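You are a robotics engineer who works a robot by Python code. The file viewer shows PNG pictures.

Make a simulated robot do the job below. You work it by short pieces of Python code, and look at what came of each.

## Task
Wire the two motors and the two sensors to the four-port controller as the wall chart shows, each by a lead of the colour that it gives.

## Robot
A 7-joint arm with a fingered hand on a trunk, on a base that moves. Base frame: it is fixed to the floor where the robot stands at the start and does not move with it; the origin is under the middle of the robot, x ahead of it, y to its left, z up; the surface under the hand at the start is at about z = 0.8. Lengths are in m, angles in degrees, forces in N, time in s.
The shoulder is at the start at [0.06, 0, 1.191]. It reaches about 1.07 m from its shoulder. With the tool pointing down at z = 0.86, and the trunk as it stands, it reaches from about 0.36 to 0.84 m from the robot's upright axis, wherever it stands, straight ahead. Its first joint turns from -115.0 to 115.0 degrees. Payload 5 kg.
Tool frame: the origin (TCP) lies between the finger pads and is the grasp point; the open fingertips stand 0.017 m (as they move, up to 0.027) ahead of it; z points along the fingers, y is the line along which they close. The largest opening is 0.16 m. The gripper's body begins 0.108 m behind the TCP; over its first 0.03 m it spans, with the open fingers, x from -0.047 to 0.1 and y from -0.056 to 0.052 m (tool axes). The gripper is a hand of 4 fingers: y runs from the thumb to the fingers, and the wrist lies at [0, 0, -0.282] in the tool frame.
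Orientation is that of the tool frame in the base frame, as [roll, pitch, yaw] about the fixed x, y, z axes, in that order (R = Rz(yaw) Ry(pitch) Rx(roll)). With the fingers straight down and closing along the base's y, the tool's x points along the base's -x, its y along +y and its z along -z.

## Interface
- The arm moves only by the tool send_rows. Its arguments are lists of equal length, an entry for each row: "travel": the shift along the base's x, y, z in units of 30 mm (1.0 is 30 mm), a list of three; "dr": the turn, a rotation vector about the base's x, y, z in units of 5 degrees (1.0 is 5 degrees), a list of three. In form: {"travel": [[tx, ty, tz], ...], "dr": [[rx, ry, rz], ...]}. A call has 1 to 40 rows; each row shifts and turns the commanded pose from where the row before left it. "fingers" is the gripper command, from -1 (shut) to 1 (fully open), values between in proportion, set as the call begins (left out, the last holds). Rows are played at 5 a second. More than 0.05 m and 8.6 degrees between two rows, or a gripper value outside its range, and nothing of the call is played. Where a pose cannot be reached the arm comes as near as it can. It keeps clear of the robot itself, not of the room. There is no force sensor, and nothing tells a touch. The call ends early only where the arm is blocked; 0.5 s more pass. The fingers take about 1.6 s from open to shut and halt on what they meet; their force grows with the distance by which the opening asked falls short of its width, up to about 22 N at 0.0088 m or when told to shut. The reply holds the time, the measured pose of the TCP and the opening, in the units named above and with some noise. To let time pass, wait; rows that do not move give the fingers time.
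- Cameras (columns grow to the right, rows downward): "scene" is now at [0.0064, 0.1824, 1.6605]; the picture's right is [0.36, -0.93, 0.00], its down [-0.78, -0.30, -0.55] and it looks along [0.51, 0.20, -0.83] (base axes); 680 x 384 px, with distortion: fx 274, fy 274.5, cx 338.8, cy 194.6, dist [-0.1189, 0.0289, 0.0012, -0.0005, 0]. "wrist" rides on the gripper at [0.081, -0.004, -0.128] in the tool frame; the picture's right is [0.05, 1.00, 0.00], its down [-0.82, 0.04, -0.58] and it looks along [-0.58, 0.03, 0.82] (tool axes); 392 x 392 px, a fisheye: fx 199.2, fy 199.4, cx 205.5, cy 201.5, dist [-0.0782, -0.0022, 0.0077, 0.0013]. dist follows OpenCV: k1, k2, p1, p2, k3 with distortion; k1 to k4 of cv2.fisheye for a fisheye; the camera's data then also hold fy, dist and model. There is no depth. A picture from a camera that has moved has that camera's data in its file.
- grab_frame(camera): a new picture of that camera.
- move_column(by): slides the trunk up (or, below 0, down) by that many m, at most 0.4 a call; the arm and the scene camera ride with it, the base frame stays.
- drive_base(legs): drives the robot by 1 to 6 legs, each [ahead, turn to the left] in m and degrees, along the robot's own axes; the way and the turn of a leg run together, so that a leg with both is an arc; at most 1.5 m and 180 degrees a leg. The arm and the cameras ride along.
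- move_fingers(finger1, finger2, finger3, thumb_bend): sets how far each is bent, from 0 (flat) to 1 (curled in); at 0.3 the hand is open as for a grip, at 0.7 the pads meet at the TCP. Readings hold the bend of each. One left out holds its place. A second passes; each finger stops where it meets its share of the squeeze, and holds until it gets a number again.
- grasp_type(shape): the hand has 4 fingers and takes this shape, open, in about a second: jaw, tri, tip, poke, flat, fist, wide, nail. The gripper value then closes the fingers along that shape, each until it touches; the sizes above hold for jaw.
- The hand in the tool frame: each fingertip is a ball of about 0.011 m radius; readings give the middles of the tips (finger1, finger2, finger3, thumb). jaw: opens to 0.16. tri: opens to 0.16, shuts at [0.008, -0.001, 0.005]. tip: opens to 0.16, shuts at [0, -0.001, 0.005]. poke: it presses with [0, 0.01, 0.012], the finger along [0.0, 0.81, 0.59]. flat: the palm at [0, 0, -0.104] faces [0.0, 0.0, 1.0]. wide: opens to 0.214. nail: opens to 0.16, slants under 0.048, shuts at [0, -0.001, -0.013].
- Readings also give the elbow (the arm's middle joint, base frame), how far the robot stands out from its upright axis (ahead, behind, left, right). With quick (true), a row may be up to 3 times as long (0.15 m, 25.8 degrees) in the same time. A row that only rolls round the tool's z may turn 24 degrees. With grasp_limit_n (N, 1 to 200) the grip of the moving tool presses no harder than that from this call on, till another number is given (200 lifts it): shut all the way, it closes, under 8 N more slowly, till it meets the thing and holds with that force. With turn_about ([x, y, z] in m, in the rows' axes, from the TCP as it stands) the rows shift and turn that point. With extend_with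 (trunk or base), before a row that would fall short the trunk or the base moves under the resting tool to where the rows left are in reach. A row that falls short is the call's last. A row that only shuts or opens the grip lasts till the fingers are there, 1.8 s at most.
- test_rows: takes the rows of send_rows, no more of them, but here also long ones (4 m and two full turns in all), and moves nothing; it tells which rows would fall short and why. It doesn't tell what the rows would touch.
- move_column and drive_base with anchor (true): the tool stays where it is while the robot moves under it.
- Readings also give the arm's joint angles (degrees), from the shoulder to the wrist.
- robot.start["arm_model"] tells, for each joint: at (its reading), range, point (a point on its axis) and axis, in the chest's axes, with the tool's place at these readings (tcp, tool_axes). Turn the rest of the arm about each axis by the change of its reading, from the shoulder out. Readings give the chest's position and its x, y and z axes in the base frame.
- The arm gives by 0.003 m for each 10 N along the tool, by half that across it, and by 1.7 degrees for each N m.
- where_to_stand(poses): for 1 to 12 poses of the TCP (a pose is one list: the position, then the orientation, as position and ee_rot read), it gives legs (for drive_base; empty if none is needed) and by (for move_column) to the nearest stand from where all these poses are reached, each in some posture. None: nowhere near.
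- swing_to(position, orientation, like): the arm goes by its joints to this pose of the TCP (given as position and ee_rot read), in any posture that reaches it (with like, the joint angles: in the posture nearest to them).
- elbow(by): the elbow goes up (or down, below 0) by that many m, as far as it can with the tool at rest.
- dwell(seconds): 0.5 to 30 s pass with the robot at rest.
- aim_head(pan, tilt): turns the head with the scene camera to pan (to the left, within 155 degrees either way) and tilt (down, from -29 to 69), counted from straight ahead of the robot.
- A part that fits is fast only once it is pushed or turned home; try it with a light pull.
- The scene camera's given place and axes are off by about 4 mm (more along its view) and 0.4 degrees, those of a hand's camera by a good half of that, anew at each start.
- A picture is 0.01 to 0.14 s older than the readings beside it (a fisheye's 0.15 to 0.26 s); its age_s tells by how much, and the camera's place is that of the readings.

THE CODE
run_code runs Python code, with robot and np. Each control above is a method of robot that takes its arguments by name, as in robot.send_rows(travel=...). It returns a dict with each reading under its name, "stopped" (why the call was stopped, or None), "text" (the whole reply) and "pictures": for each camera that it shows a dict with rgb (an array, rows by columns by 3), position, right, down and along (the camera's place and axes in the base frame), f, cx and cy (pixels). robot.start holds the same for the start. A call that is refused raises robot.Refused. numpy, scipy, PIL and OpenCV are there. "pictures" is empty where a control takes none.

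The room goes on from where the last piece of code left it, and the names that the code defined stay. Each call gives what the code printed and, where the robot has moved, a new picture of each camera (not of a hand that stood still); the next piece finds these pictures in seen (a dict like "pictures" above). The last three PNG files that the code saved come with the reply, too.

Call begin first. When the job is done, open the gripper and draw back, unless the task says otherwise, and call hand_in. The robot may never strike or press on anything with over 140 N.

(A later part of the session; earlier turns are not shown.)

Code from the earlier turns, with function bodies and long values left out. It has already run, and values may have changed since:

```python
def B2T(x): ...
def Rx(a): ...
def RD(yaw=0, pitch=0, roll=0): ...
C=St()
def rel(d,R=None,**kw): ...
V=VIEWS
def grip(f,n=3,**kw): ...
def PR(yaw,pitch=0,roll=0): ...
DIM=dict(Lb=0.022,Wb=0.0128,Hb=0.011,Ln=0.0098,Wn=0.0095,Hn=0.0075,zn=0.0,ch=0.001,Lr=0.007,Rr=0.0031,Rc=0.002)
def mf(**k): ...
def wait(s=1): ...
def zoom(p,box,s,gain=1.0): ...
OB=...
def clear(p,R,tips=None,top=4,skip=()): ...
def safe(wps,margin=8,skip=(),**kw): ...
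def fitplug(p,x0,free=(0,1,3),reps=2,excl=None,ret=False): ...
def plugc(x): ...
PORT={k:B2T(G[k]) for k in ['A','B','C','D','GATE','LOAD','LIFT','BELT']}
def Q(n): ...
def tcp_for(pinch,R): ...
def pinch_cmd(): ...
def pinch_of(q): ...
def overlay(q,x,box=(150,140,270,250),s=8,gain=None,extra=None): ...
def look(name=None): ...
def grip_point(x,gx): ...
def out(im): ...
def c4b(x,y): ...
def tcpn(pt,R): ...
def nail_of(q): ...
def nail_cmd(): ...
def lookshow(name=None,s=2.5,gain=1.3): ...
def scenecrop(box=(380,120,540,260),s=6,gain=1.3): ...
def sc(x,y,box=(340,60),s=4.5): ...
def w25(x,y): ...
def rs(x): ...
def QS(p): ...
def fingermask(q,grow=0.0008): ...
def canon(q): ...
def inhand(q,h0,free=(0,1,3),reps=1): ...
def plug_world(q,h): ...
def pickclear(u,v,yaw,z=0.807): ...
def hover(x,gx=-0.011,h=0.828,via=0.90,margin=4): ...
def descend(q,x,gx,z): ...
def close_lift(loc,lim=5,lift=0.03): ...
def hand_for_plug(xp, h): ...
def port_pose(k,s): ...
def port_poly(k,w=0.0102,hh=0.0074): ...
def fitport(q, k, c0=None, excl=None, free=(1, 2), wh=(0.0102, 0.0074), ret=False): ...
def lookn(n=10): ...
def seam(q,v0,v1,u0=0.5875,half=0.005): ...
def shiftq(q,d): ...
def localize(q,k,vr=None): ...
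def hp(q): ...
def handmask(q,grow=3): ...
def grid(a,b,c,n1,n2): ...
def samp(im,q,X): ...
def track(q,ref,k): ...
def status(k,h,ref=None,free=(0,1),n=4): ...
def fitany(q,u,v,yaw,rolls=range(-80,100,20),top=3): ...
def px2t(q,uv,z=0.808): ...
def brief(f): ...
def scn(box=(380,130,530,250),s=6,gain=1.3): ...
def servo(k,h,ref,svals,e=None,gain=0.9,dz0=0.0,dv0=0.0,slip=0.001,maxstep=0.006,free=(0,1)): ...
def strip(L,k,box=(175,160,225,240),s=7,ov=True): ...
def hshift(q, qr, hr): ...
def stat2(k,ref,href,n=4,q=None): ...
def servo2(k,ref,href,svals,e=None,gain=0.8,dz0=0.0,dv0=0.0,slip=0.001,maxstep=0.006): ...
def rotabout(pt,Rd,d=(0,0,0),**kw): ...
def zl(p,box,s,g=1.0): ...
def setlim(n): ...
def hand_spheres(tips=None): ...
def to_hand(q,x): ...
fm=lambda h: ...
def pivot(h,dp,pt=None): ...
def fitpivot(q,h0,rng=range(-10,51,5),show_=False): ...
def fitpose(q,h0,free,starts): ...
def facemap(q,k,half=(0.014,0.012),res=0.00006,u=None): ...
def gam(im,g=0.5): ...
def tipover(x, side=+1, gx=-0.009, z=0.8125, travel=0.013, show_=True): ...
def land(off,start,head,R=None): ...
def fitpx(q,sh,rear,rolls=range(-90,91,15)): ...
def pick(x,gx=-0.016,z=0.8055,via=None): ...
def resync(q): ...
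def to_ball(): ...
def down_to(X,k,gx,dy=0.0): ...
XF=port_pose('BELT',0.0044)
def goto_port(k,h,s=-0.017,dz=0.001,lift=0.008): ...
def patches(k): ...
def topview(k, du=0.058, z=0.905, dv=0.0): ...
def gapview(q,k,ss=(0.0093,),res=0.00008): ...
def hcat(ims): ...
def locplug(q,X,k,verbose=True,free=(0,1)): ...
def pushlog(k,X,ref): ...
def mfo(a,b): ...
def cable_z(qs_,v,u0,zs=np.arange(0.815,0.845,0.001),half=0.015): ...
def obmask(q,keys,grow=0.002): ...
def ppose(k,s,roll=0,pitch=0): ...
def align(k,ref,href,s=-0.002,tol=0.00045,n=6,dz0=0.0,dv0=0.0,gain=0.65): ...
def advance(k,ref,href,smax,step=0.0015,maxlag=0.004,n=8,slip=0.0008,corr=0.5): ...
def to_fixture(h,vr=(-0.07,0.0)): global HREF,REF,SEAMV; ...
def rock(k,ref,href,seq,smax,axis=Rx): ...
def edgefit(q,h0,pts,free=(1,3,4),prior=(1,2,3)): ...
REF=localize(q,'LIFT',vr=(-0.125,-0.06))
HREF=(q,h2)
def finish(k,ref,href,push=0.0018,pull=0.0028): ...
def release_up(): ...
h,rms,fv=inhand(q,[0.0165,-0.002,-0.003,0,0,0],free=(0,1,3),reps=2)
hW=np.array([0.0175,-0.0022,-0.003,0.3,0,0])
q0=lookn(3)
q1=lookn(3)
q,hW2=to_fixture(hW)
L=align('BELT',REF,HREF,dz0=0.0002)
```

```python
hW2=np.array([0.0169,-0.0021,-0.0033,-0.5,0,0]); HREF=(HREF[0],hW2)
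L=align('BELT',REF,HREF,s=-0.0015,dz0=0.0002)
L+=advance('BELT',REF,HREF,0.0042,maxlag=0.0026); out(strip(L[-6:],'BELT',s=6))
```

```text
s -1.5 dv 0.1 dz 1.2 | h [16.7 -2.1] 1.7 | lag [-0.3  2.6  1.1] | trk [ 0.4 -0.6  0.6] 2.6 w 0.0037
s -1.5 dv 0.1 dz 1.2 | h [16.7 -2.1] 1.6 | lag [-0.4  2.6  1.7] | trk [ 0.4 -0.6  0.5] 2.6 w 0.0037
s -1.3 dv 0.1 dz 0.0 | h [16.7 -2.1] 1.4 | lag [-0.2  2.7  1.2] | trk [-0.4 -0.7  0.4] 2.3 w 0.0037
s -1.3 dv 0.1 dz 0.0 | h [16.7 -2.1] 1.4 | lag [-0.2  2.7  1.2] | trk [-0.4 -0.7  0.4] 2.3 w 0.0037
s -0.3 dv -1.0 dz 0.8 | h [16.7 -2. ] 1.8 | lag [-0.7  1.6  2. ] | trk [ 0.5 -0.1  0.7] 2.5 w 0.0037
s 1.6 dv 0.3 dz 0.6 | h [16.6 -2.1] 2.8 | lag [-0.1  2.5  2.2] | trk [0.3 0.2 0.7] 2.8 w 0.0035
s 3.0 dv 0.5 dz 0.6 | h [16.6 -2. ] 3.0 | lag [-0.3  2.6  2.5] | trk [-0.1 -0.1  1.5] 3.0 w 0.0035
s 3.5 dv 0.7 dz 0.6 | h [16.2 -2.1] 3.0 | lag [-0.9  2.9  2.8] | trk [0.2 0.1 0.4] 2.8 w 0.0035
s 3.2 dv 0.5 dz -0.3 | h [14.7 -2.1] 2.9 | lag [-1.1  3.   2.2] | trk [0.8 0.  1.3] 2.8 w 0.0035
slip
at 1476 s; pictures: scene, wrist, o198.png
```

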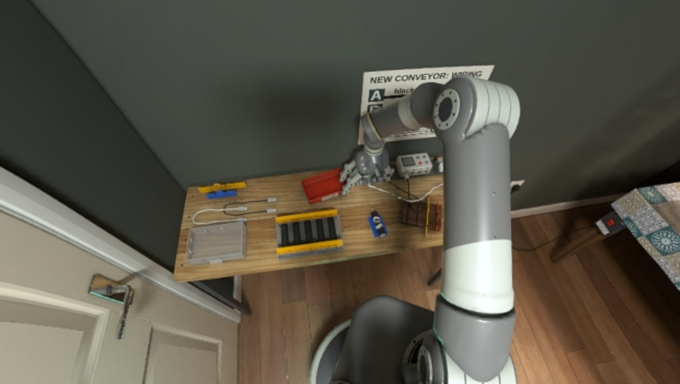

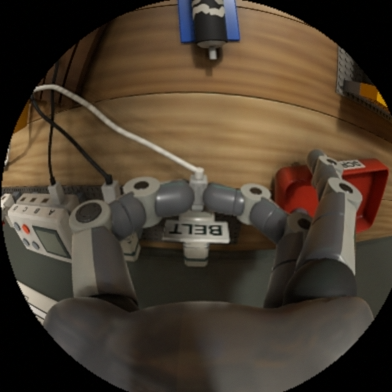

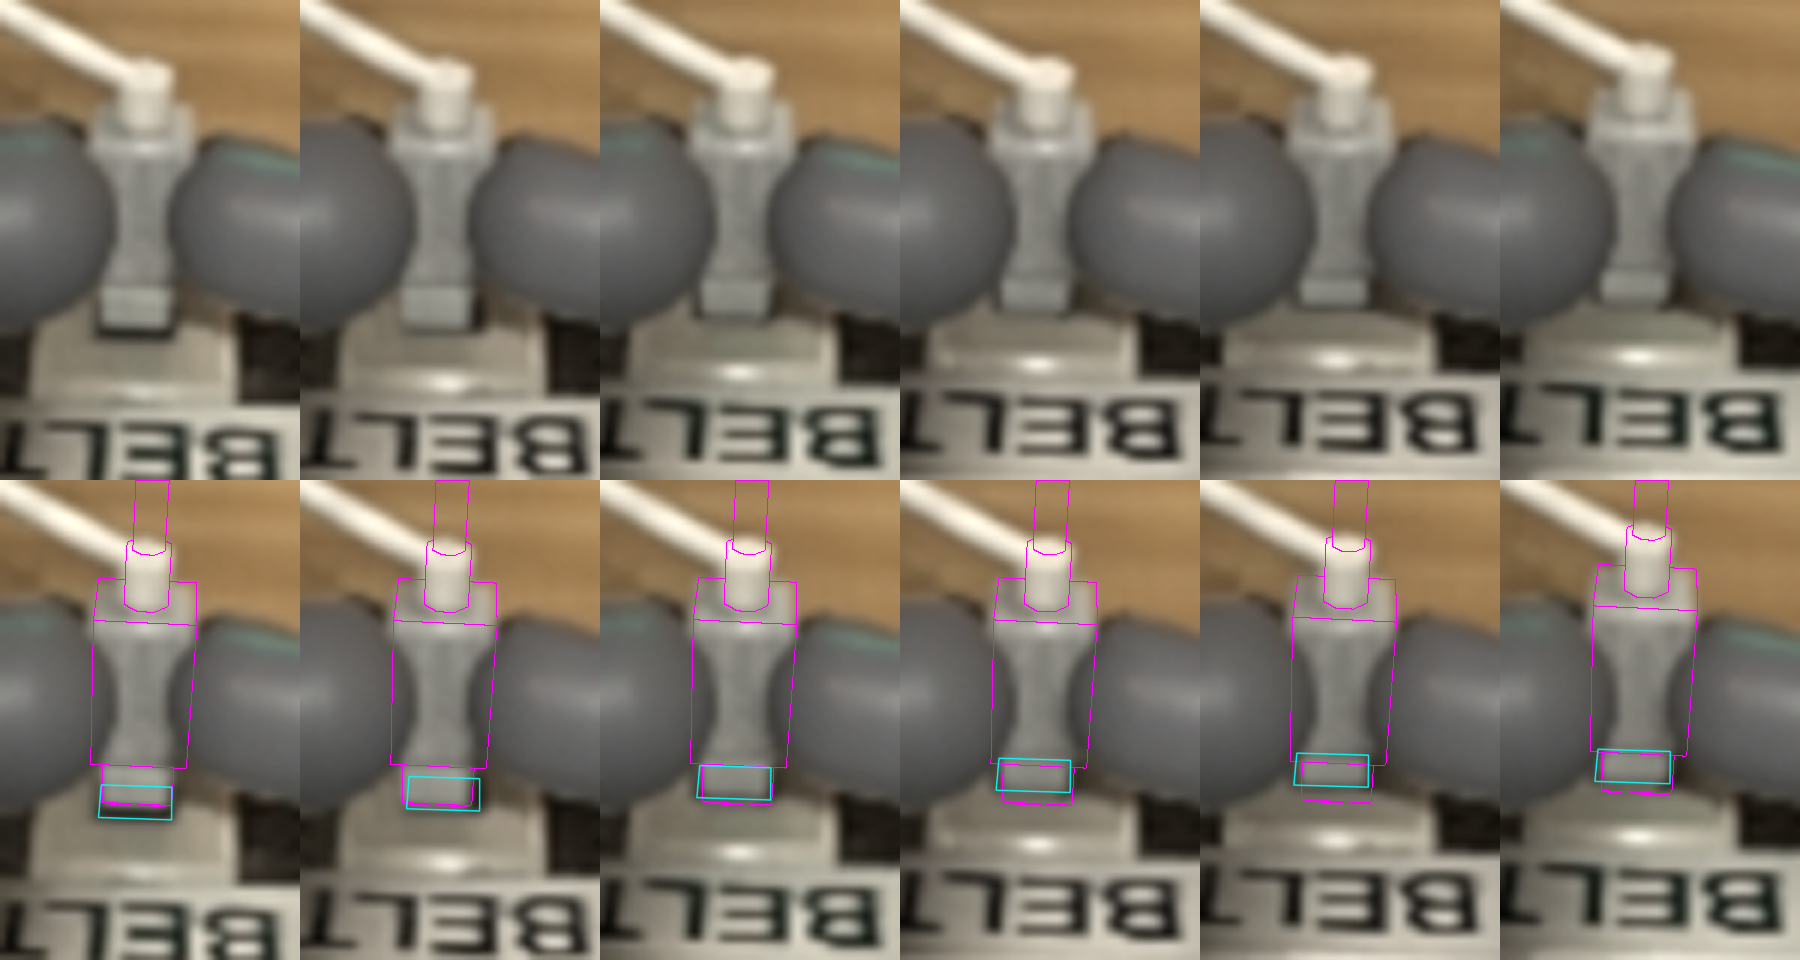

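```python
grip(-1,3,grasp_limit_n=14); q,h2,e=stat2('BELT',REF,HREF); L=[(q,h2,e)]
def rock(k,ref,href,seq,smax,axis=Rx,maxslip=0.002):
    L=[]; q,h0,e=stat2(k,ref,href); pt=PORT[k]+(B2T(C.p)-q['hand'][0])*[0,1,1]
    tot=0
    for a,du in seq:
        rotabout(pt,axis(a),d=(du,0,0),dstep=2,step=0.002); tot+=a
        q,h2,e=stat2(k,ref,href); L.append((q,h2,e))
        if e[0]>=smax or h0[0]-h2[0]>maxslip: break
    if tot: rotabout(pt,axis(-tot),dstep=2,step=0.002); L.append(stat2(k,ref,href))
    return L
L+=rock('BELT',REF,HREF,[(0,0.0008),(2,0.0006),(-4,0.0006),(4,0.0004),(-4,0.0)],0.0043); out(strip(L[-5:],'BELT'))
```

```text
f -1 w 0.0032 bend [0.27, 0.74, 0.27, 0.59] tips [[0.0306, 0.0953, 0.0038], [0.0, 0.0111, -0.0103], [-0.0299, 0.0953, 0.0044], [0.0004, -0.0168, -0.0127]] 
s 3.3 dv 0.5 dz -0.3 | h [14.6 -2.2] 2.9 | lag [-1.1  3.   2.2] | trk [0.9 0.1 1.4] 2.9 w 0.0032
s 3.3 dv 0.5 dz -0.3 | h [14.6 -2.2] 2.9 | lag [-1.1  3.   2.2] | trk [0.9 0.1 1.4] 2.9 w 0.0032
s 3.7 dv 0.4 dz -0.4 | h [14.7 -2.2] 2.9 | lag [-1.4  3.   2.1] | trk [0.8 0.  1.3] 2.7 w 0.0032
s 4.1 dv 0.4 dz -0.4 | h [14.7 -2. ] 2.9 | lag [-1.7  2.8  2. ] | trk [0.8 0.  0.7] 2.4 w 0.0032
s 4.3 dv 0.5 dz -0.7 | h [14.6 -2.2] 2.9 | lag [-1.9  3.   1.9] | trk [0.7 0.7 0.4] 2.7 w 0.0032
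s 4.7 dv 0.3 dz -0.7 | h [13.3 -2.2] 2.9 | lag [-0.3  2.9  1.8] | trk [ 0.7 -0.7  0.1] 2.8 w 0.0032
at 1482 s; pictures: scene, wrist, o199.png
```

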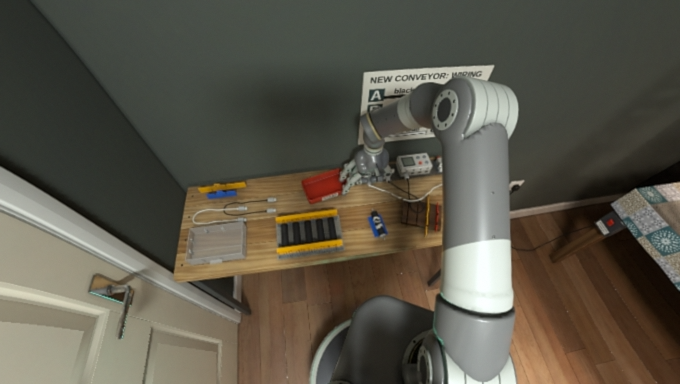

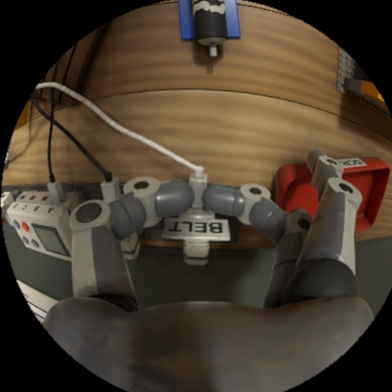

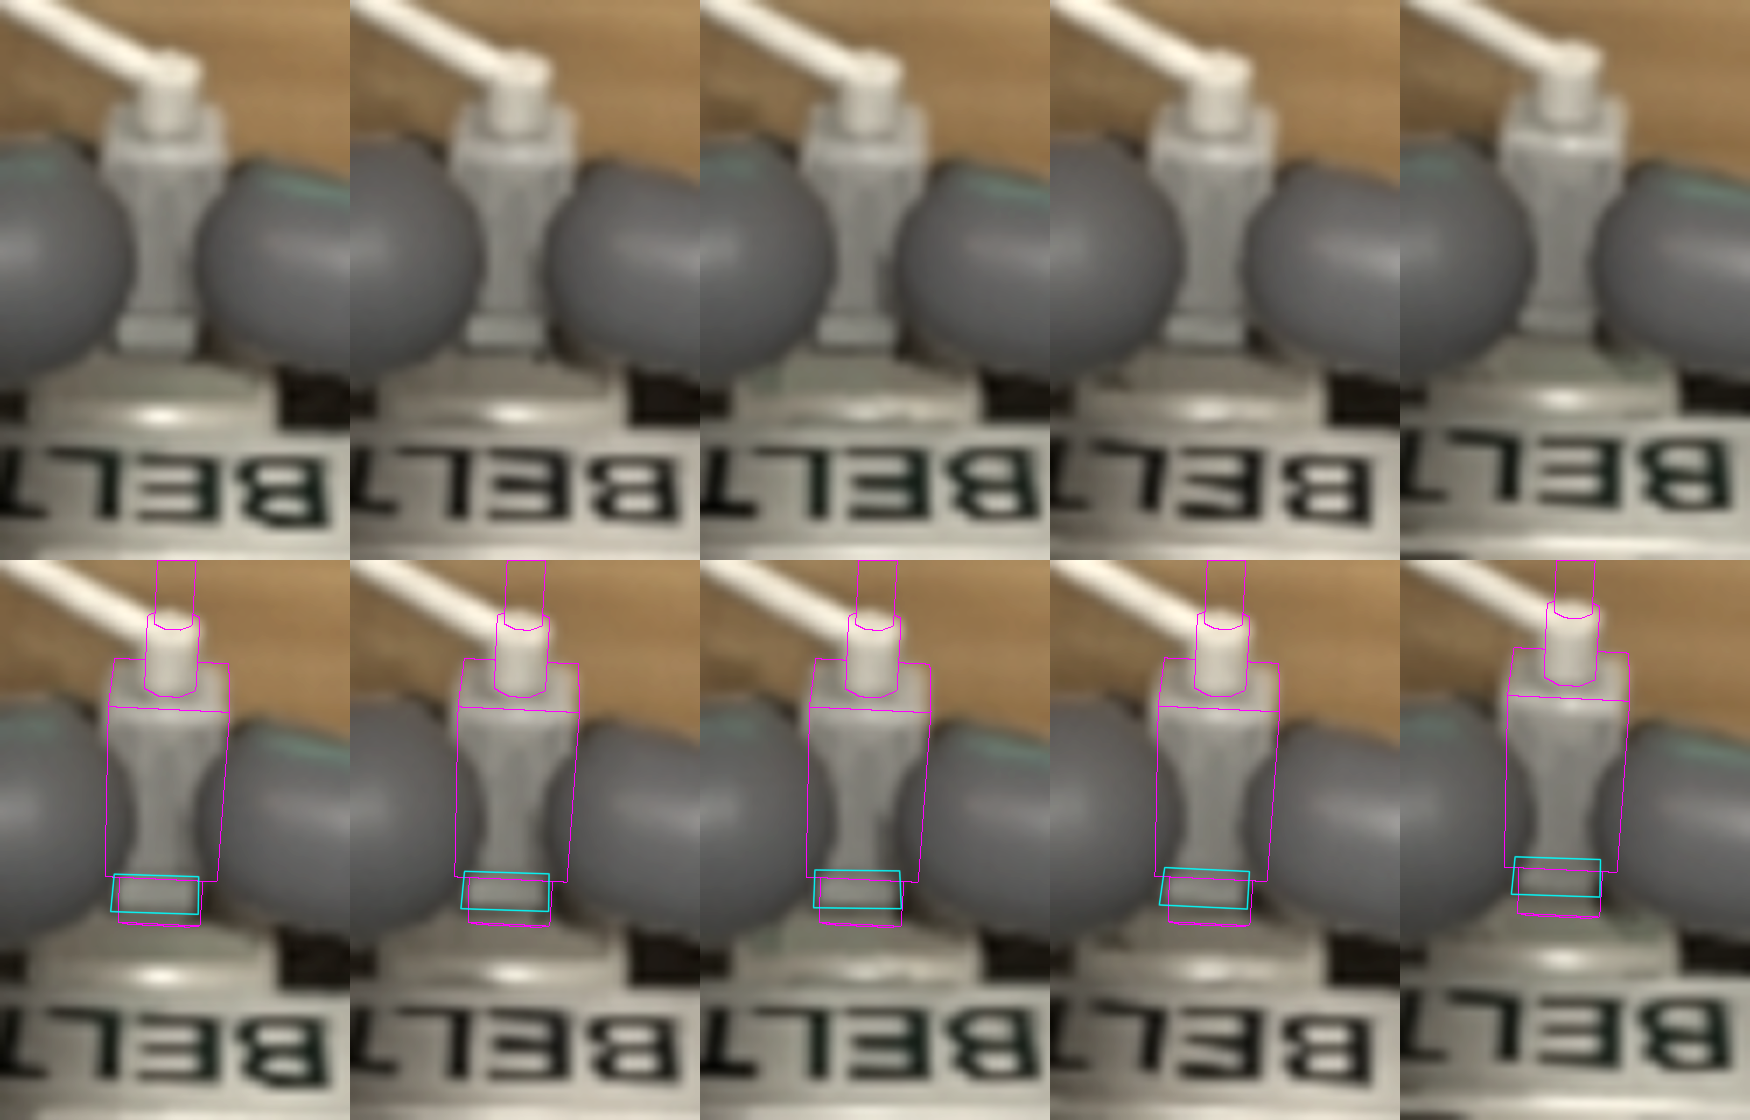

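```python
grip(-0.85,4); q0=lookn(6); qq,d,tr,ns=track(q0,REF,'BELT')
x,rms,fv=fitplug(qq,XF,free=(0,1,3),excl=fingermask(q0)); print(x-XF,rms)
im0=overlay(qq,x,box=(170,150,230,230),extra=[port_poly('BELT')])
if rms<16 and np.abs(x-XF)[:2].max()<0.003:
    to_ball(); q1=down_to(XF,'BELT',-0.0197); out(hcat([im0,overlay(q1,XF,box=(170,150,240,230),extra=[port_poly('BELT')])]))
else: out(im0)
```

```text
f -0.85 w 0.0126 bend [0.02, 0.72, 0.02, 0.58] tips [[0.0301, 0.1251, -0.015], [-0.0001, 0.0173, -0.0118], [-0.0302, 0.1243, -0.0147], [0.0001, -0.0194, -0.0136]] 
[-0.0006 -0.0002  0.     -2.0651  0.      0.    ] 11.612987440244984
f -0.78 w 0.0167 bend [0.02, 0.71, 0.02, 0.56] tips [[0.0301, 0.1251, -0.015], [0.0007, 0.019, -0.0118], [-0.0302, 0.1243, -0.0147], [0.0005, -0.0205, -0.0142]] 
clear [(18.4, 'thtip', 'BELTlab'), (19.3, 'th', 'BELTlab')]
t 1489.2 uvz [ 0.6099 -0.0453  0.9247] ypr [-0.4 22.   0.1] cmd [ 0.61  -0.047  0.925] w 0.0168 J [-18.9, 29.9, 10.5, 121.0, -31.5, 9.9, -67.1] stop None
f -0.72 w 0.0224 bend [0.01, 0.65, 0.01, 0.65] tips [[0.0301, 0.1251, -0.015], [0.0004, 0.0216, 0.0059], [-0.0305, 0.125, -0.0151], [0.0005, -0.0244, 0.004]] 
{'finger3': 1.0, 'finger2': 0.64, 'thumb_bend': 0.64, 'finger1': 0.0} w 0.1403 bend [0.0, 0.64, 0.25, 0.64] tips [[0.0297, 0.1263, -0.0159], [-0.0001, 0.0219, 0.0063], [-0.0304, 0.0955, 0.0056], [0.0, -0.0249, 0.0039]] 
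curled after 3 [0.0, 0.64, 1.0, 0.64] [[0.0297, 0.1263, -0.0159], [-0.0001, 0.0219, 0.0063], [-0.0304, -0.0257, -0.0521], [0.0, -0.0249, 0.0039]]
clear [(22.2, 'thtip', 'BELTlab'), (23.0, 'f2tip', 'BELT')]
t 1508.4 uvz [ 0.6427 -0.0462  0.8663] ypr [-0.4 21.9  0.1] cmd [ 0.6446 -0.0466  0.8662] w 0.1403 J [-23.4, 40.0, 5.6, 114.0, -31.8, 5.7, -64.2] stop None
locplug d [-1.5 -0.7  1.5] e [ 0.7 -0.8  0. ] seam -1.3 0.06 rms 13.4
[-1.4 -0.5  6.4]
locplug d [-1.6 -0.6  2.4] e [ 1.9 -0.6  0. ] seam -1.2 0.06 rms 15.5
[-1.8 -0.3  4.4]
locplug d [ 0.3 -1.1 -1.4] e [-1.8 -1.1  0. ] seam -0.0 0.04 rms 12.0
[ 0.5 -0.2 -3.8]
at 1513 s; pictures: scene, wrist, o200.png
```

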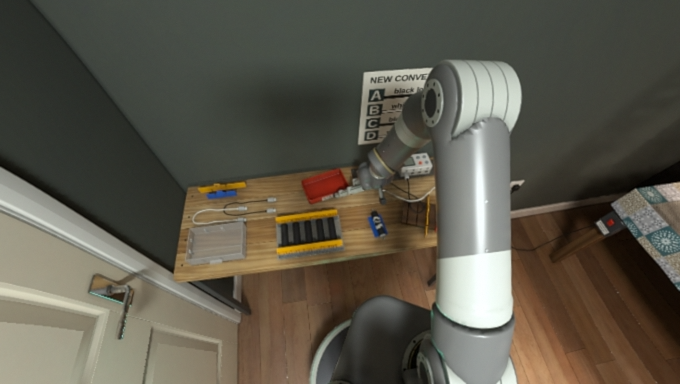

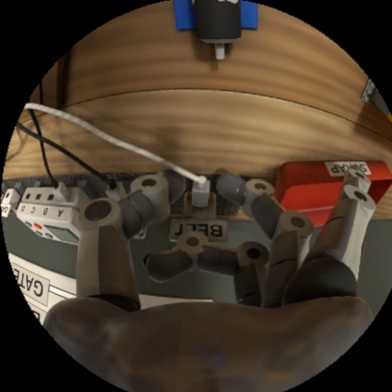

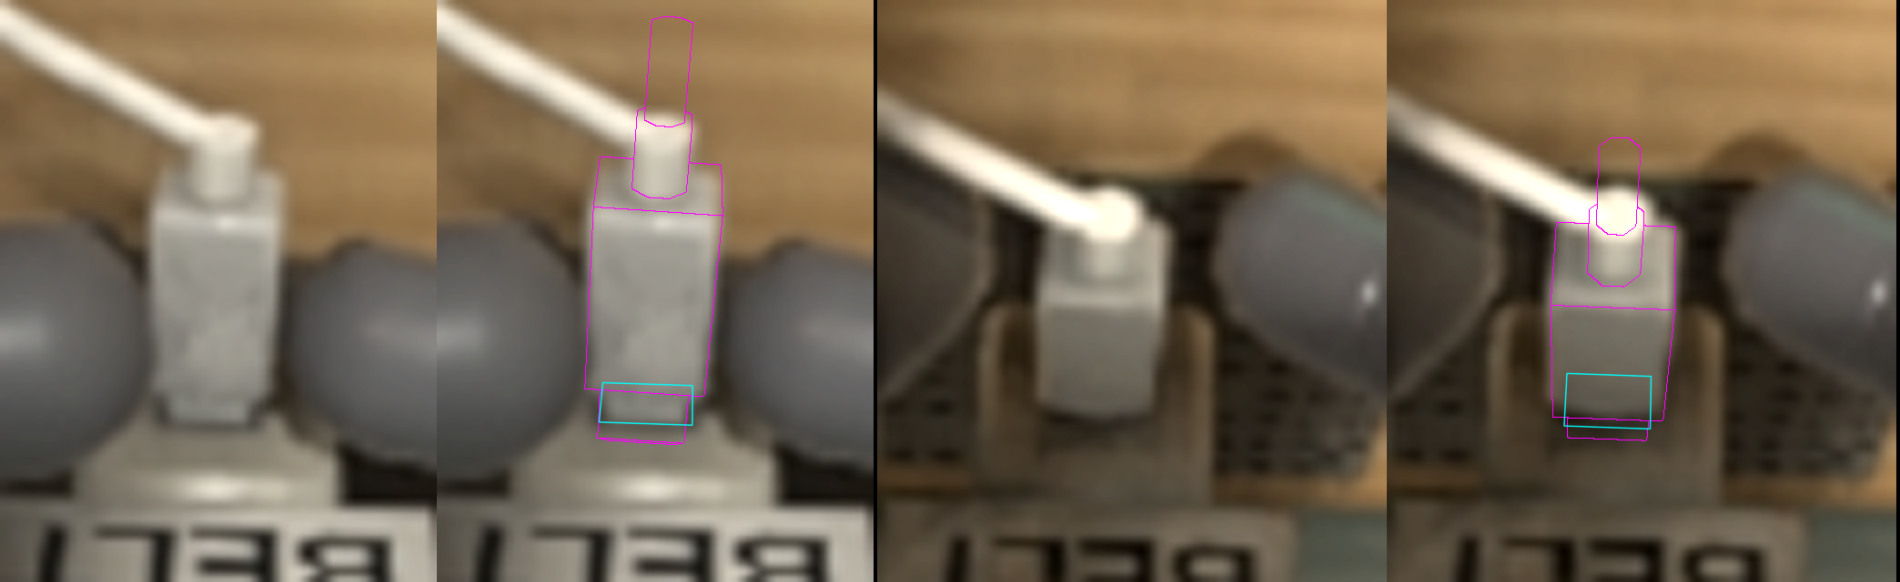

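```python
def pinch_adjust(pin,ref,k='BELT',n=4,tol=0.0006):
    for i in range(n):
        q=lookn(8); qq,d,tr,ns=track(q,ref,k); e=pin-pinch_of(qq); print('err',np.round(-e*1e3,1),'trk',np.round(d*1e3,1),round(tr,1))
        if np.abs(e).max()<tol or i==n-1: break
        e[np.abs(e)<0.0004]=0; rel(e*0.8,step=0.002,verbose=False)
    return qq
# the K1 pre-pinch view at BELT, as a fixed reference for all later regrasps
cands=[(n_,Q(n_)) for n_ in list(V)[-140:] if V[n_]['read'].get('bend',[0]*4)[2]>0.99 and abs(V[n_]['read']['clock']-1355)<1.2]
print([(n_,V[n_]['read']['clock'],np.round((pinch_of(k_)-XF[:3])*1e3,1)) for n_,k_ in cands])
RB=shiftq(cands[-1][1],np.array([0.0002,-0.0012,-0.0008])); print((pinch_of(RB)-XF[:3])*1e3)
SEAMV=[(-0.07,0.0)]
q1=pinch_adjust(XF[:3]+[-0.0197,0,0],RB)
out(hcat([overlay(RB,XF,box=(170,160,235,220),extra=[port_poly('BELT')]),overlay(q1,XF,box=(170,160,235,220),extra=[port_poly('BELT')])]))
```

```text
[('v409', 1354.5, array([-19. ,   0. ,   3.1])), ('v410', 1355.4, array([-19.1,   1.2,   0.5]))]
[-18.916    0.0281  -0.2732]
err [ 0.6 -0.3 -3.7] trk [ 0.4 -1.2 -1.3] 3.7
err [ 0.   1.1 -0.7] trk [ 0.8 -0.1 -0.1] 3.7
err [ 0.1  0.1 -0.9] trk [ 0.3 -1.4 -1.8] 3.0
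err [-0.1 -0.8  0. ] trk [ 0.8 -0.2 -1. ] 2.0
at 1517 s; pictures: scene, wrist, o201.png
```

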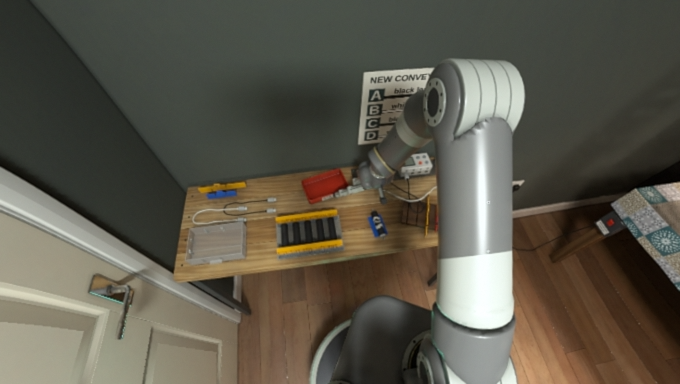

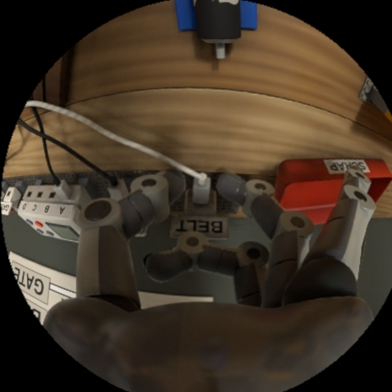

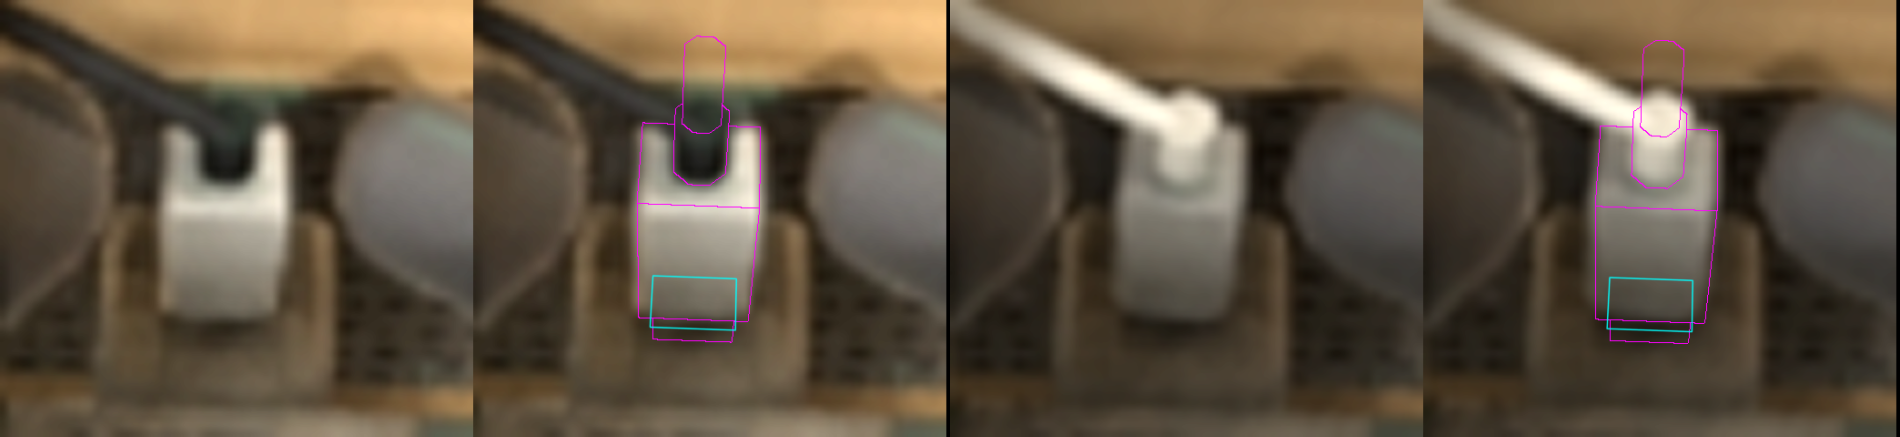

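```python
def ball_take(q1,first=0.003):
    setlim(200); mf(finger2=0.76,thumb_bend=0.68); wait(1)
    qB=lookn(10); qq,d,tr,ns=track(qB,q1,'BELT'); h0=to_hand(qq,XF); print('h0',fm(h0),(pinch_of(qq)-XF[:3])*1e3)
    L=[qB]
    for du in (first,0.002,0.005):
        rel([-du,0,0],step=0.0015,verbose=False); q=lookn(6); L.append(q); h2,rms=hshift(q,qB,h0); qq,d,tr,ns=track(q,q1,'BELT')
        print('h',fm(h2)[:2],round(rms,1),'pinch',np.round((pinch_of(qq)-XF[:3])*1e3,1),'lag',np.round((qq['hand'][0]-B2T(C.p))*1e3,1),C.last['fingertips'][1::2])
        if h2[0]-h0[0]>0.0015: print('SLIP'); return h0,L
    rel([-0.018,0,0.012],step=0.004,verbose=False); L.append(lookn(10)); return h0,L
h0,LL=ball_take(q1)
out(np.vstack([hcat([zoom(k,(180,165,225,215),8,1.5) for k in LL]),hcat([overlay(canon(k),h0,box=(180,165,225,215),s=8)[:,360:] for k in LL])]))
```

```text
lim 200 [0.0, 0.64, 1.0, 0.64] [[0.0297, 0.1263, -0.0159], [-0.0001, 0.0219, 0.0063], [-0.0304, -0.0257, -0.0521], [0.0, -0.0249, 0.0039]]
{'finger2': 0.76, 'thumb_bend': 0.68} w 0.1325 bend [0.0, 0.69, 1.0, 0.68] tips [[0.0297, 0.1263, -0.0159], [-0.0001, 0.0139, 0.0033], [-0.0304, -0.0257, -0.0521], [0.0003, -0.0173, 0.0046]] 
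w 0.1321 bend [0.0, 0.69, 1.0, 0.68] tips [[0.0297, 0.1263, -0.0159], [0.0001, 0.016, 0.0034], [-0.0304, -0.0257, -0.0521], [0.0003, -0.0155, 0.0042]]
h0 [ 18.4   0.7 -12.9   0.2 -21.8   0. ] [-19.8038  -1.0244   0.0578]
h [18.4  1. ] 5.8 pinch [-22.8  -0.5  -0.4] lag [-0.9 -0.5 -1.3] [[0.0001, 0.016, 0.0034], [0.0003, -0.0155, 0.0042]]
h [18.3  1.1] 5.3 pinch [-24.6  -1.1   0.2] lag [-0.8 -1.1 -0.7] [[0.0001, 0.016, 0.0034], [0.0003, -0.0155, 0.0042]]
h [18.4  1. ] 5.2 pinch [-28.8   0.1   0.6] lag [ 0.   0.1 -0.3] [[0.0001, 0.016, 0.0034], [0.0003, -0.0155, 0.0042]]
at 1527 s; pictures: scene, wrist, o202.png
```

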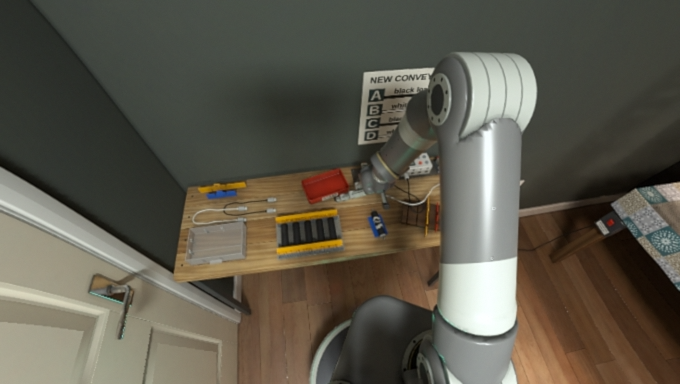

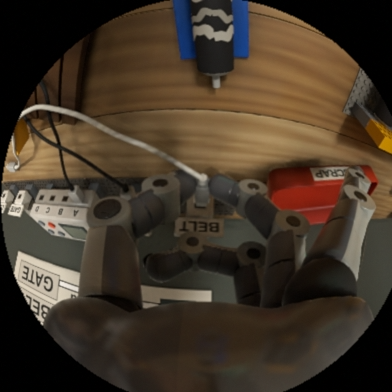

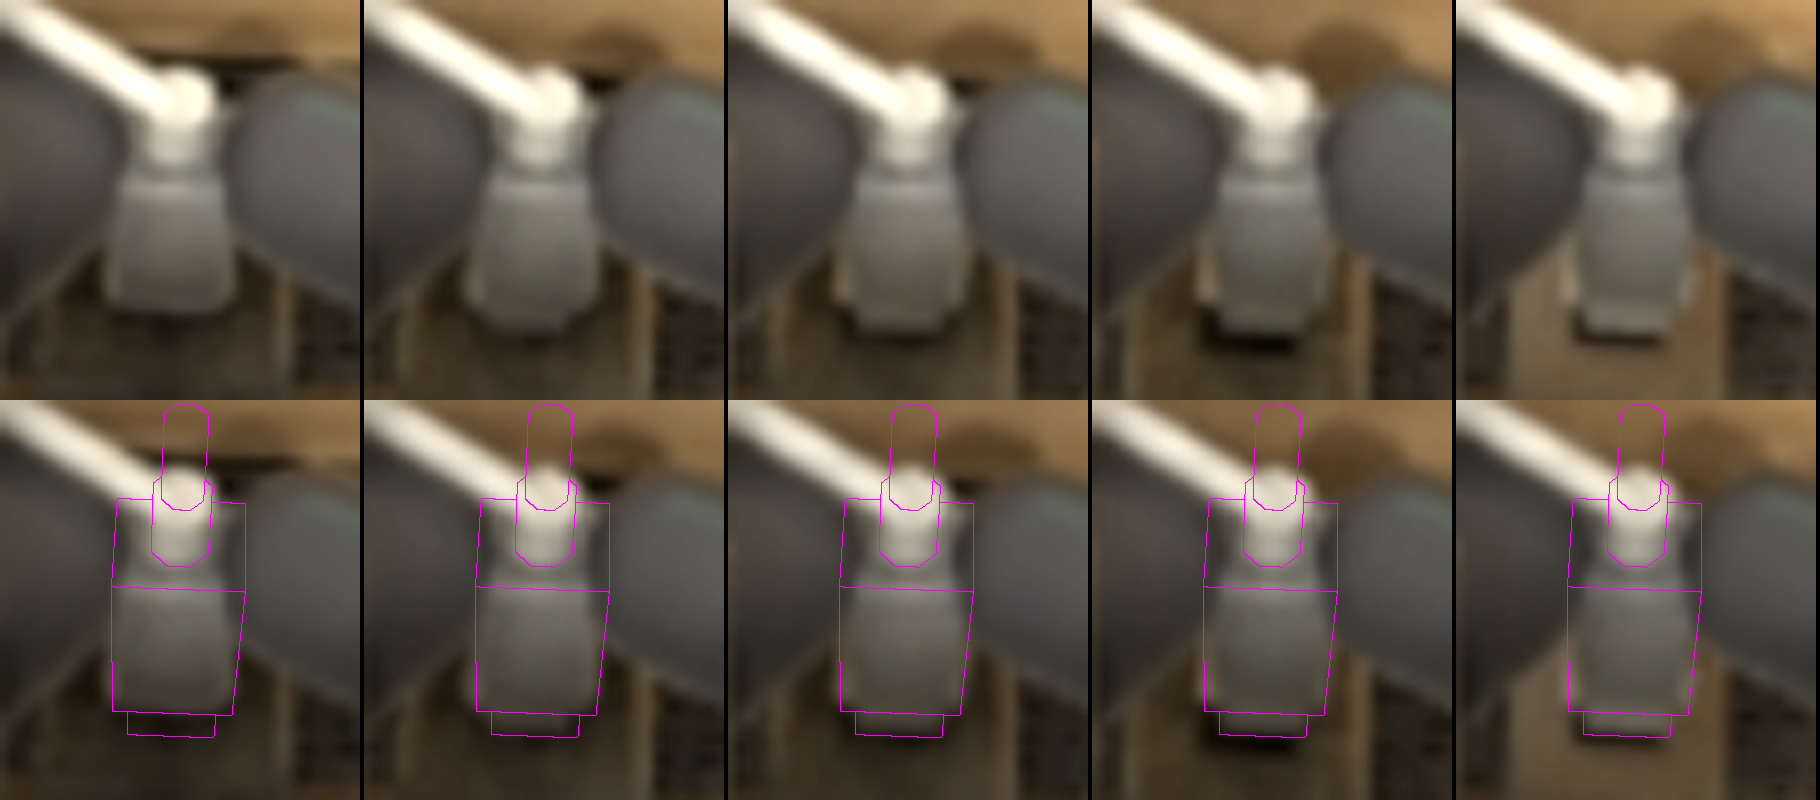

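```python
hB=np.array([0.0179,0.0006,-0.0133,0,-22.5,0]); qc=LL[-1]
def addplug(k): OB['plug'+k]=(PORT[k]+[-0.011,0,0],np.array([0.011,0.0063,0.0054]),0.0)
addplug('A'); addplug('LIFT')
def ppose(k,s,roll=0,pitch=0,yaw=0):
    # plug pose turned about the middle of the port mouth
    R=PR(-0.3+yaw,pitch,roll); return np.r_[PORT[k]+R@[s-DIM['Ln'],0,0],-0.3+yaw,pitch,roll]
for yaw in (0,3,5):
    for roll in (0,3):
        print(yaw,roll,[(s,clear(*hand_for_plug(ppose('B',s/1e3,roll,0,yaw),hB),top=1)[0]) for s in (0,3.3,4.4,9.3)])
```

```text
0 0 [(0, (-0.0, 'f2', 'plugA')), (3.3, (-3.2, 'f2', 'plugA')), (4.4, (-4.2, 'f2', 'plugA')), (9.3, (-7.8, 'f2', 'plugA'))]
0 3 [(0, (0.0, 'f2tip', 'plugA')), (3.3, (-2.7, 'f2', 'plugA')), (4.4, (-3.7, 'f2', 'plugA')), (9.3, (-6.7, 'f2', 'plugA'))]
3 0 [(0, (1.2, 'f2', 'plugA')), (3.3, (-2.0, 'f2', 'plugA')), (4.4, (-3.0, 'f2', 'plugA')), (9.3, (-7.1, 'f2', 'plugA'))]
3 3 [(0, (1.5, 'f2', 'plugA')), (3.3, (-1.6, 'f2', 'plugA')), (4.4, (-2.5, 'f2', 'plugA')), (9.3, (-6.1, 'f2', 'plugA'))]
5 0 [(0, (2.0, 'f2', 'plugA')), (3.3, (-1.1, 'f2', 'plugA')), (4.4, (-2.2, 'f2', 'plugA')), (9.3, (-6.3, 'f2', 'plugA'))]
5 3 [(0, (2.4, 'f2', 'plugA')), (3.3, (-0.7, 'f2', 'plugA')), (4.4, (-1.7, 'f2', 'plugA')), (9.3, (-5.4, 'f2', 'plugA'))]
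at 1527 s; pictures: none, as the robot has not moved
```

```python
def goto_port2(k,h,s=-0.019,yaw=0,roll=0,pitch=0,zc=0.878,dz=0.001,margin=2):
    tp,Rp=hand_for_plug(ppose(k,s,roll,pitch,yaw),h); tp[2]+=dz; cur=B2T(C.p)
    safe([([cur[0],cur[1],zc],None,0.006),([tp[0]-0.002,tp[1],zc],Rp,0.010),(tp,Rp,0.004)],margin=margin)
goto_port2('B',hB,yaw=4,roll=2)
q=lookn(10); h2,rms=hshift(q,qc,hB); print(fm(h2),rms)
out(overlay(q,plug_world(q,h2),box=(170,160,240,235),s=10,extra=[port_poly('B'),port_poly('C')])); out(zoom(q,(0,0,392,392),2.5,1.4)); out(scn((370,130,510,240)))
```

```text
clear [(19.4, 'f2tip', 'plugA'), (20.6, 'f2', 'plugA')]
t 1533.4 uvz [ 0.6284 -0.2274  0.8448] ypr [ 3.8 22.7  2.2] cmd [ 0.6287 -0.2267  0.8425] w 0.1316 J [17.6, 49.3, 28.3, 108.1, -42.3, 12.0, -90.3] stop None
[ 17.1  -1.1 -13.3   0.  -22.5   0. ] 13.48539094871507
at 1534 s; pictures: scene, wrist, o203.png, o204.png, o205.png
```

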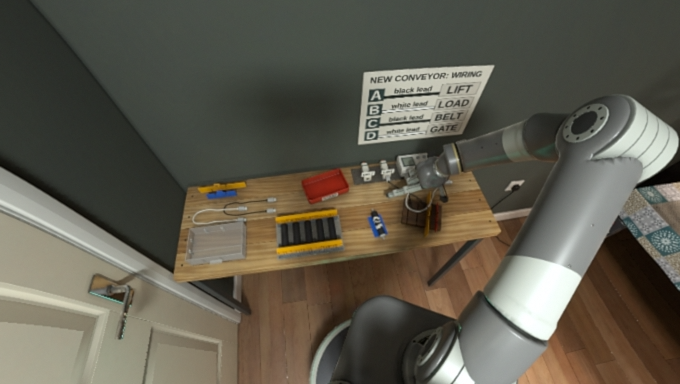

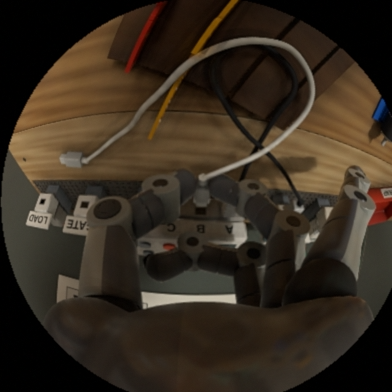

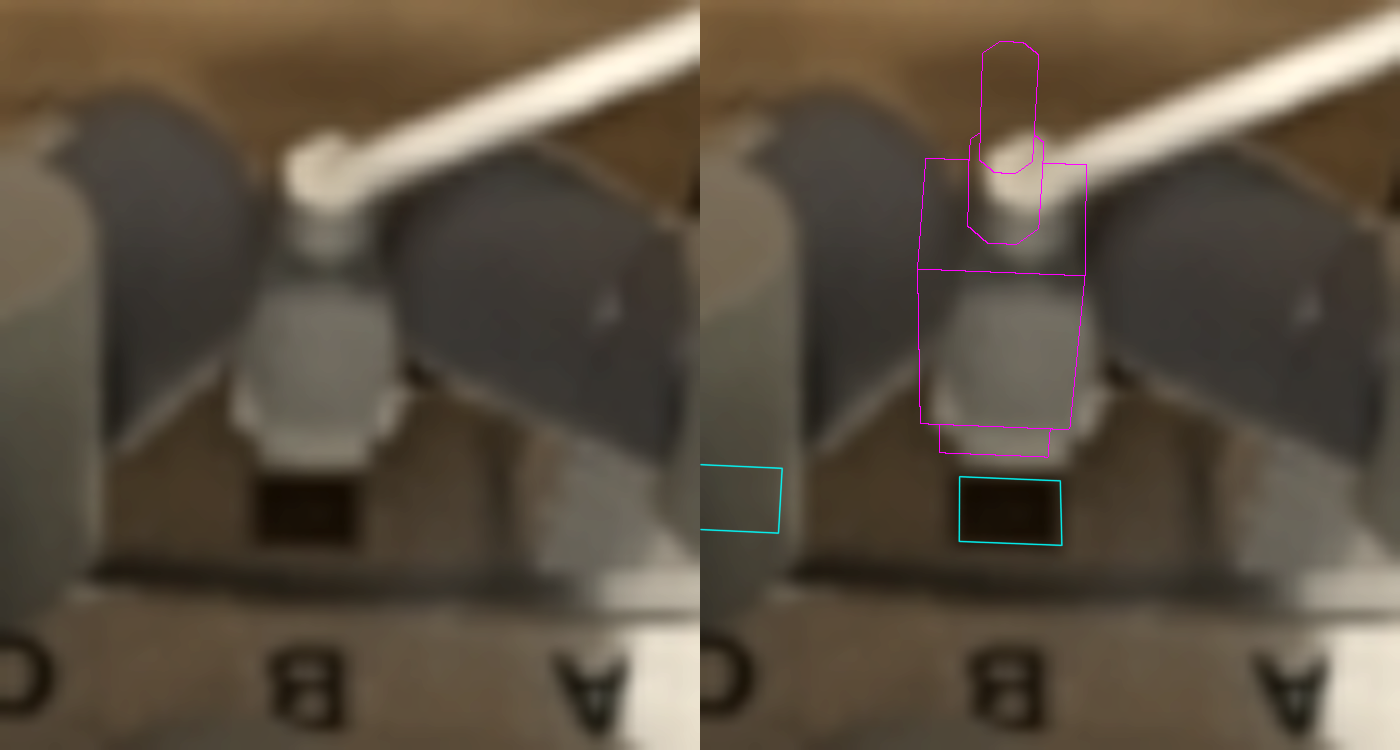

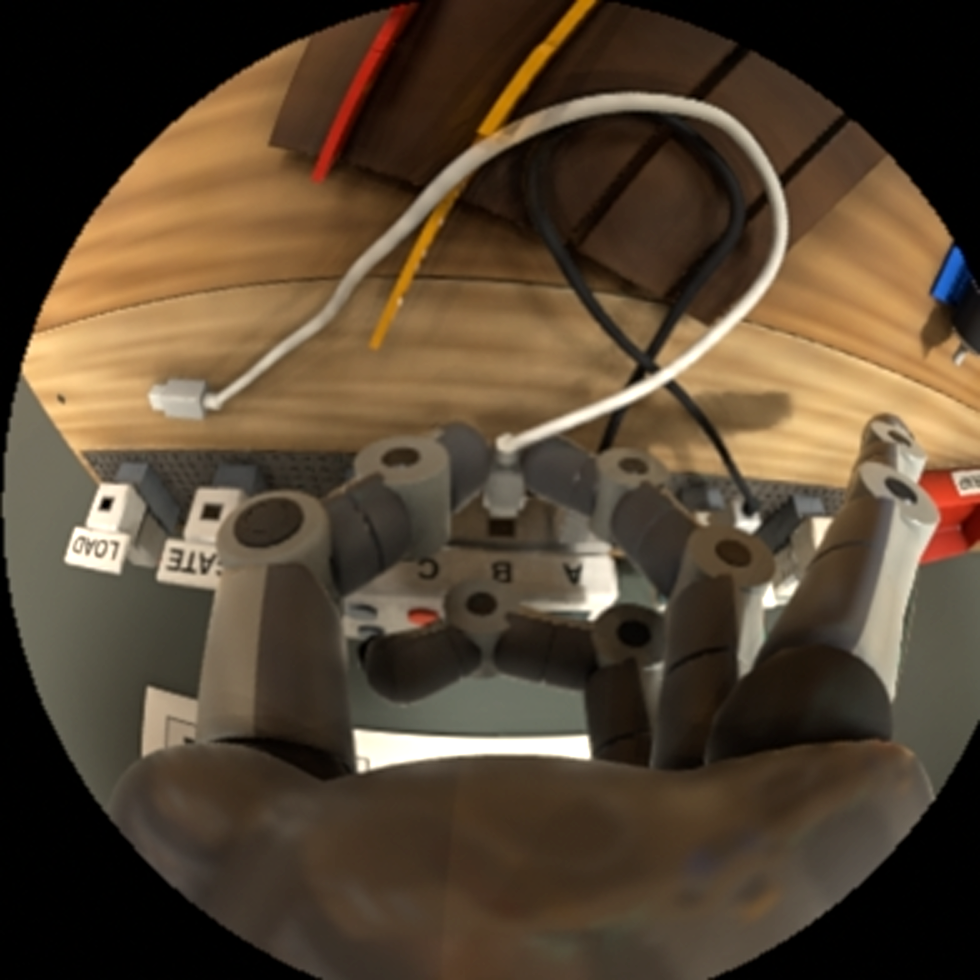

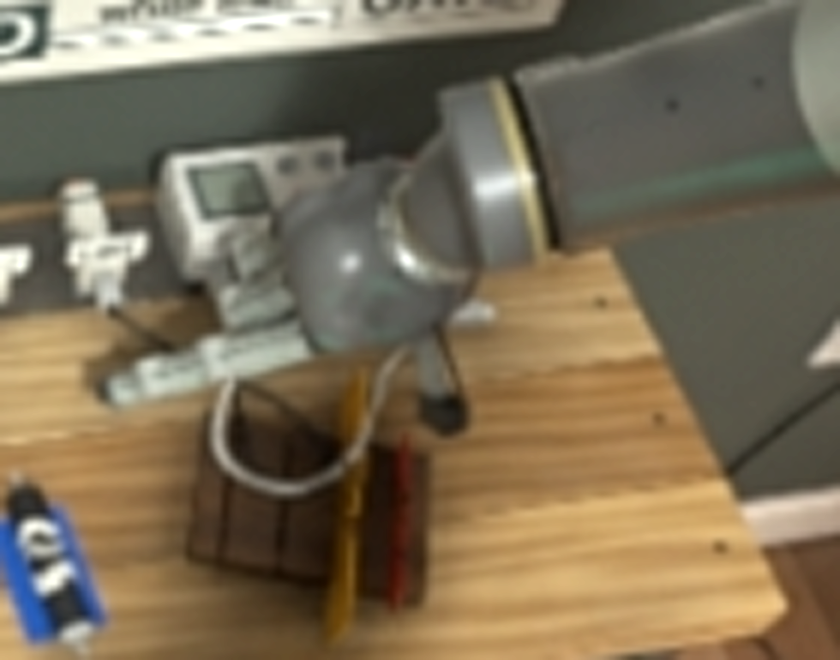

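```python
hB=np.array([0.0179,0.0004,-0.0133,0,-22.5,0]); SEAMV=[(-0.25,-0.215)]
REF=localize(q,'B',vr=(-0.25,-0.215)); HREF=(q,hB)
im0=overlay(REF,plug_world(REF,hB),box=(175,165,230,225),s=8,extra=[port_poly('B')])
L=align('B',REF,HREF,s=-0.002,n=8)
out(hcat([im0,overlay(L[-1][0],plug_world(L[-1][0],L[-1][1]),box=(175,165,230,225),s=8,extra=[port_poly('B')])]))
```

```text
localize d [-0.78  0.29  0.56] seam sd 0.07
s -20.7 dv -1.6 dz 4.2 | h [17.9  0.4] 0.7 | lag [-1.8 -0.3  3.1] | trk [-0.8  0.3  0.6] 1.1 w 0.1316
s -13.3 dv -1.3 dz 0.9 | h [18.1  0.4] 5.4 | lag [-0.6 -1.   2.4] | trk [-1.2  0.4  0.1] 3.1 w 0.1316
s -7.9 dv 0.4 dz 0.4 | h [18.2  0.5] 4.2 | lag [-1.2 -0.2  2.5] | trk [-0.6 -0.1  0.8] 4.8 w 0.1316
s -1.6 dv -1.0 dz -0.5 | h [18.   0.5] 4.5 | lag [-0.7 -1.3  1.9] | trk [-0.9 -0.3  0.3] 5.5 w 0.1316
s -1.6 dv -0.1 dz 0.6 | h [18.   0.5] 5.0 | lag [-0.6 -1.1  2.7] | trk [-1.5  0.6  2. ] 5.5 w 0.1316
s -1.6 dv -0.0 dz 0.6 | h [18.   0.5] 4.9 | lag [-0.7 -1.   3.1] | trk [-1.5  0.6  2.1] 5.5 w 0.1316
s -2.3 dv 0.1 dz -0.4 | h [18.1  0.5] 4.3 | lag [-1.4 -0.9  2.5] | trk [-1.   0.6  1.1] 5.0 w 0.1316
at 1542 s; pictures: scene, wrist, o206.png
```

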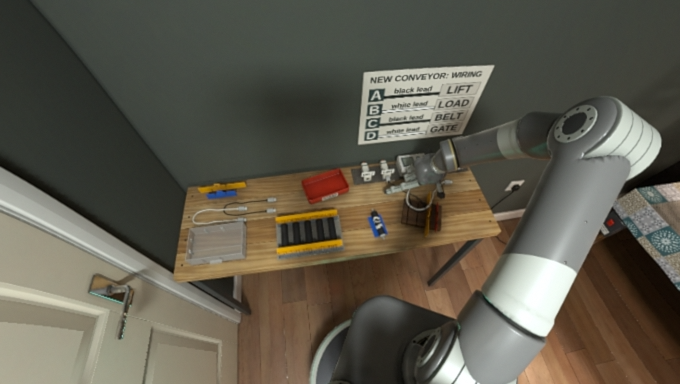

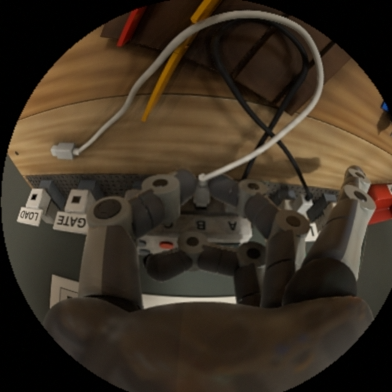

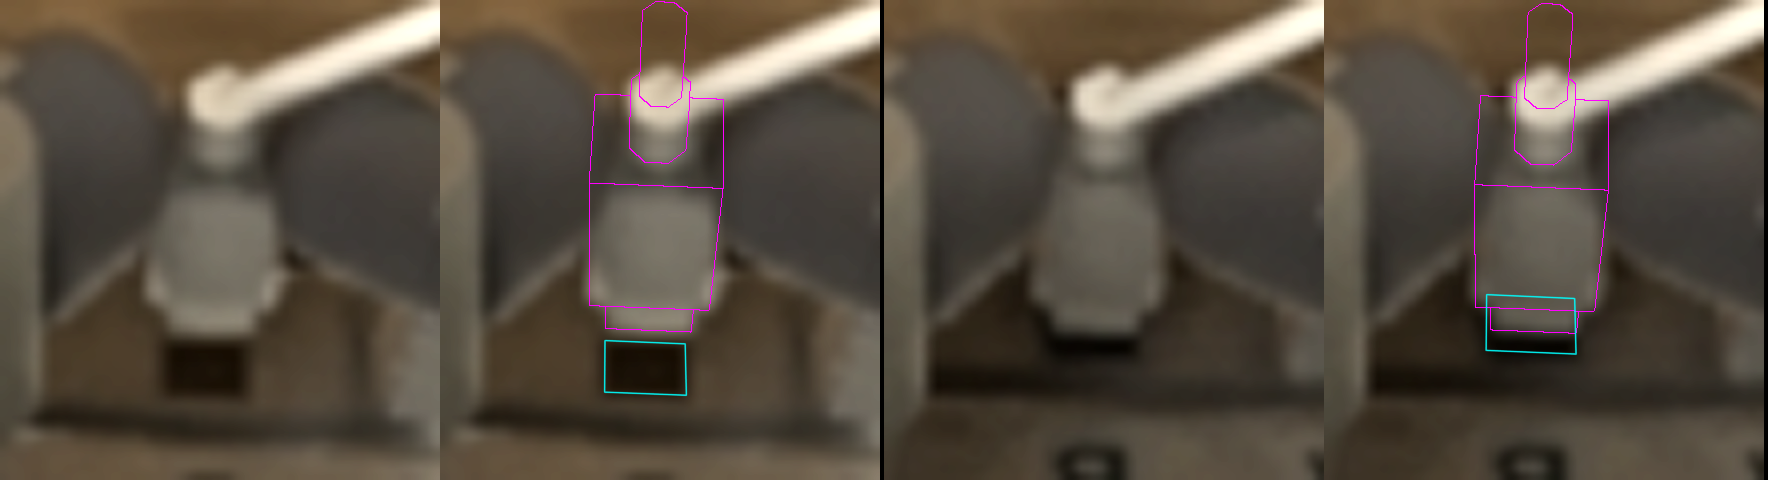

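```python
L=advance('B',REF,HREF,0.006,maxlag=0.0028,n=8,step=0.0014); print(C.last['fingertips']); out(strip(L[-6:],'B',box=(178,165,232,225),s=5))
```

```text
s -2.3 dv 0.1 dz -0.4 | h [18.1  0.6] 5.3 | lag [-1.4 -1.   2.4] | trk [-1.   0.6  1. ] 5.0 w 0.1316
s -1.6 dv 0.6 dz -0.6 | h [18.   0.5] 4.3 | lag [-2.1 -0.4  2.3] | trk [-0.7 -0.3  0.7] 5.6 w 0.1316
s -0.3 dv 0.5 dz -0.2 | h [17.9  0.5] 5.0 | lag [-2.1 -0.3  2.4] | trk [-0.2  0.4  1.4] 5.7 w 0.1316
s -0.0 dv 0.0 dz 0.0 | h [17.7  0.7] 5.0 | lag [-3.1 -0.8  2.7] | trk [-1.   0.1  1.4] 6.3 w 0.1316
s -1.8 dv 3.4 dz -2.5 | h [14.6  2.8] 12.2 | lag [-3.2  0.6  1.4] | trk [-0.9  0.4  0.2] 5.3 w 0.1357
slip
[[0.0297, 0.1263, -0.0159], [0.0002, 0.0124, 0.0017], [-0.0301, -0.0257, -0.0525], [-0.0003, -0.0204, 0.0056]]
at 1546 s; pictures: scene, wrist, o207.png
```

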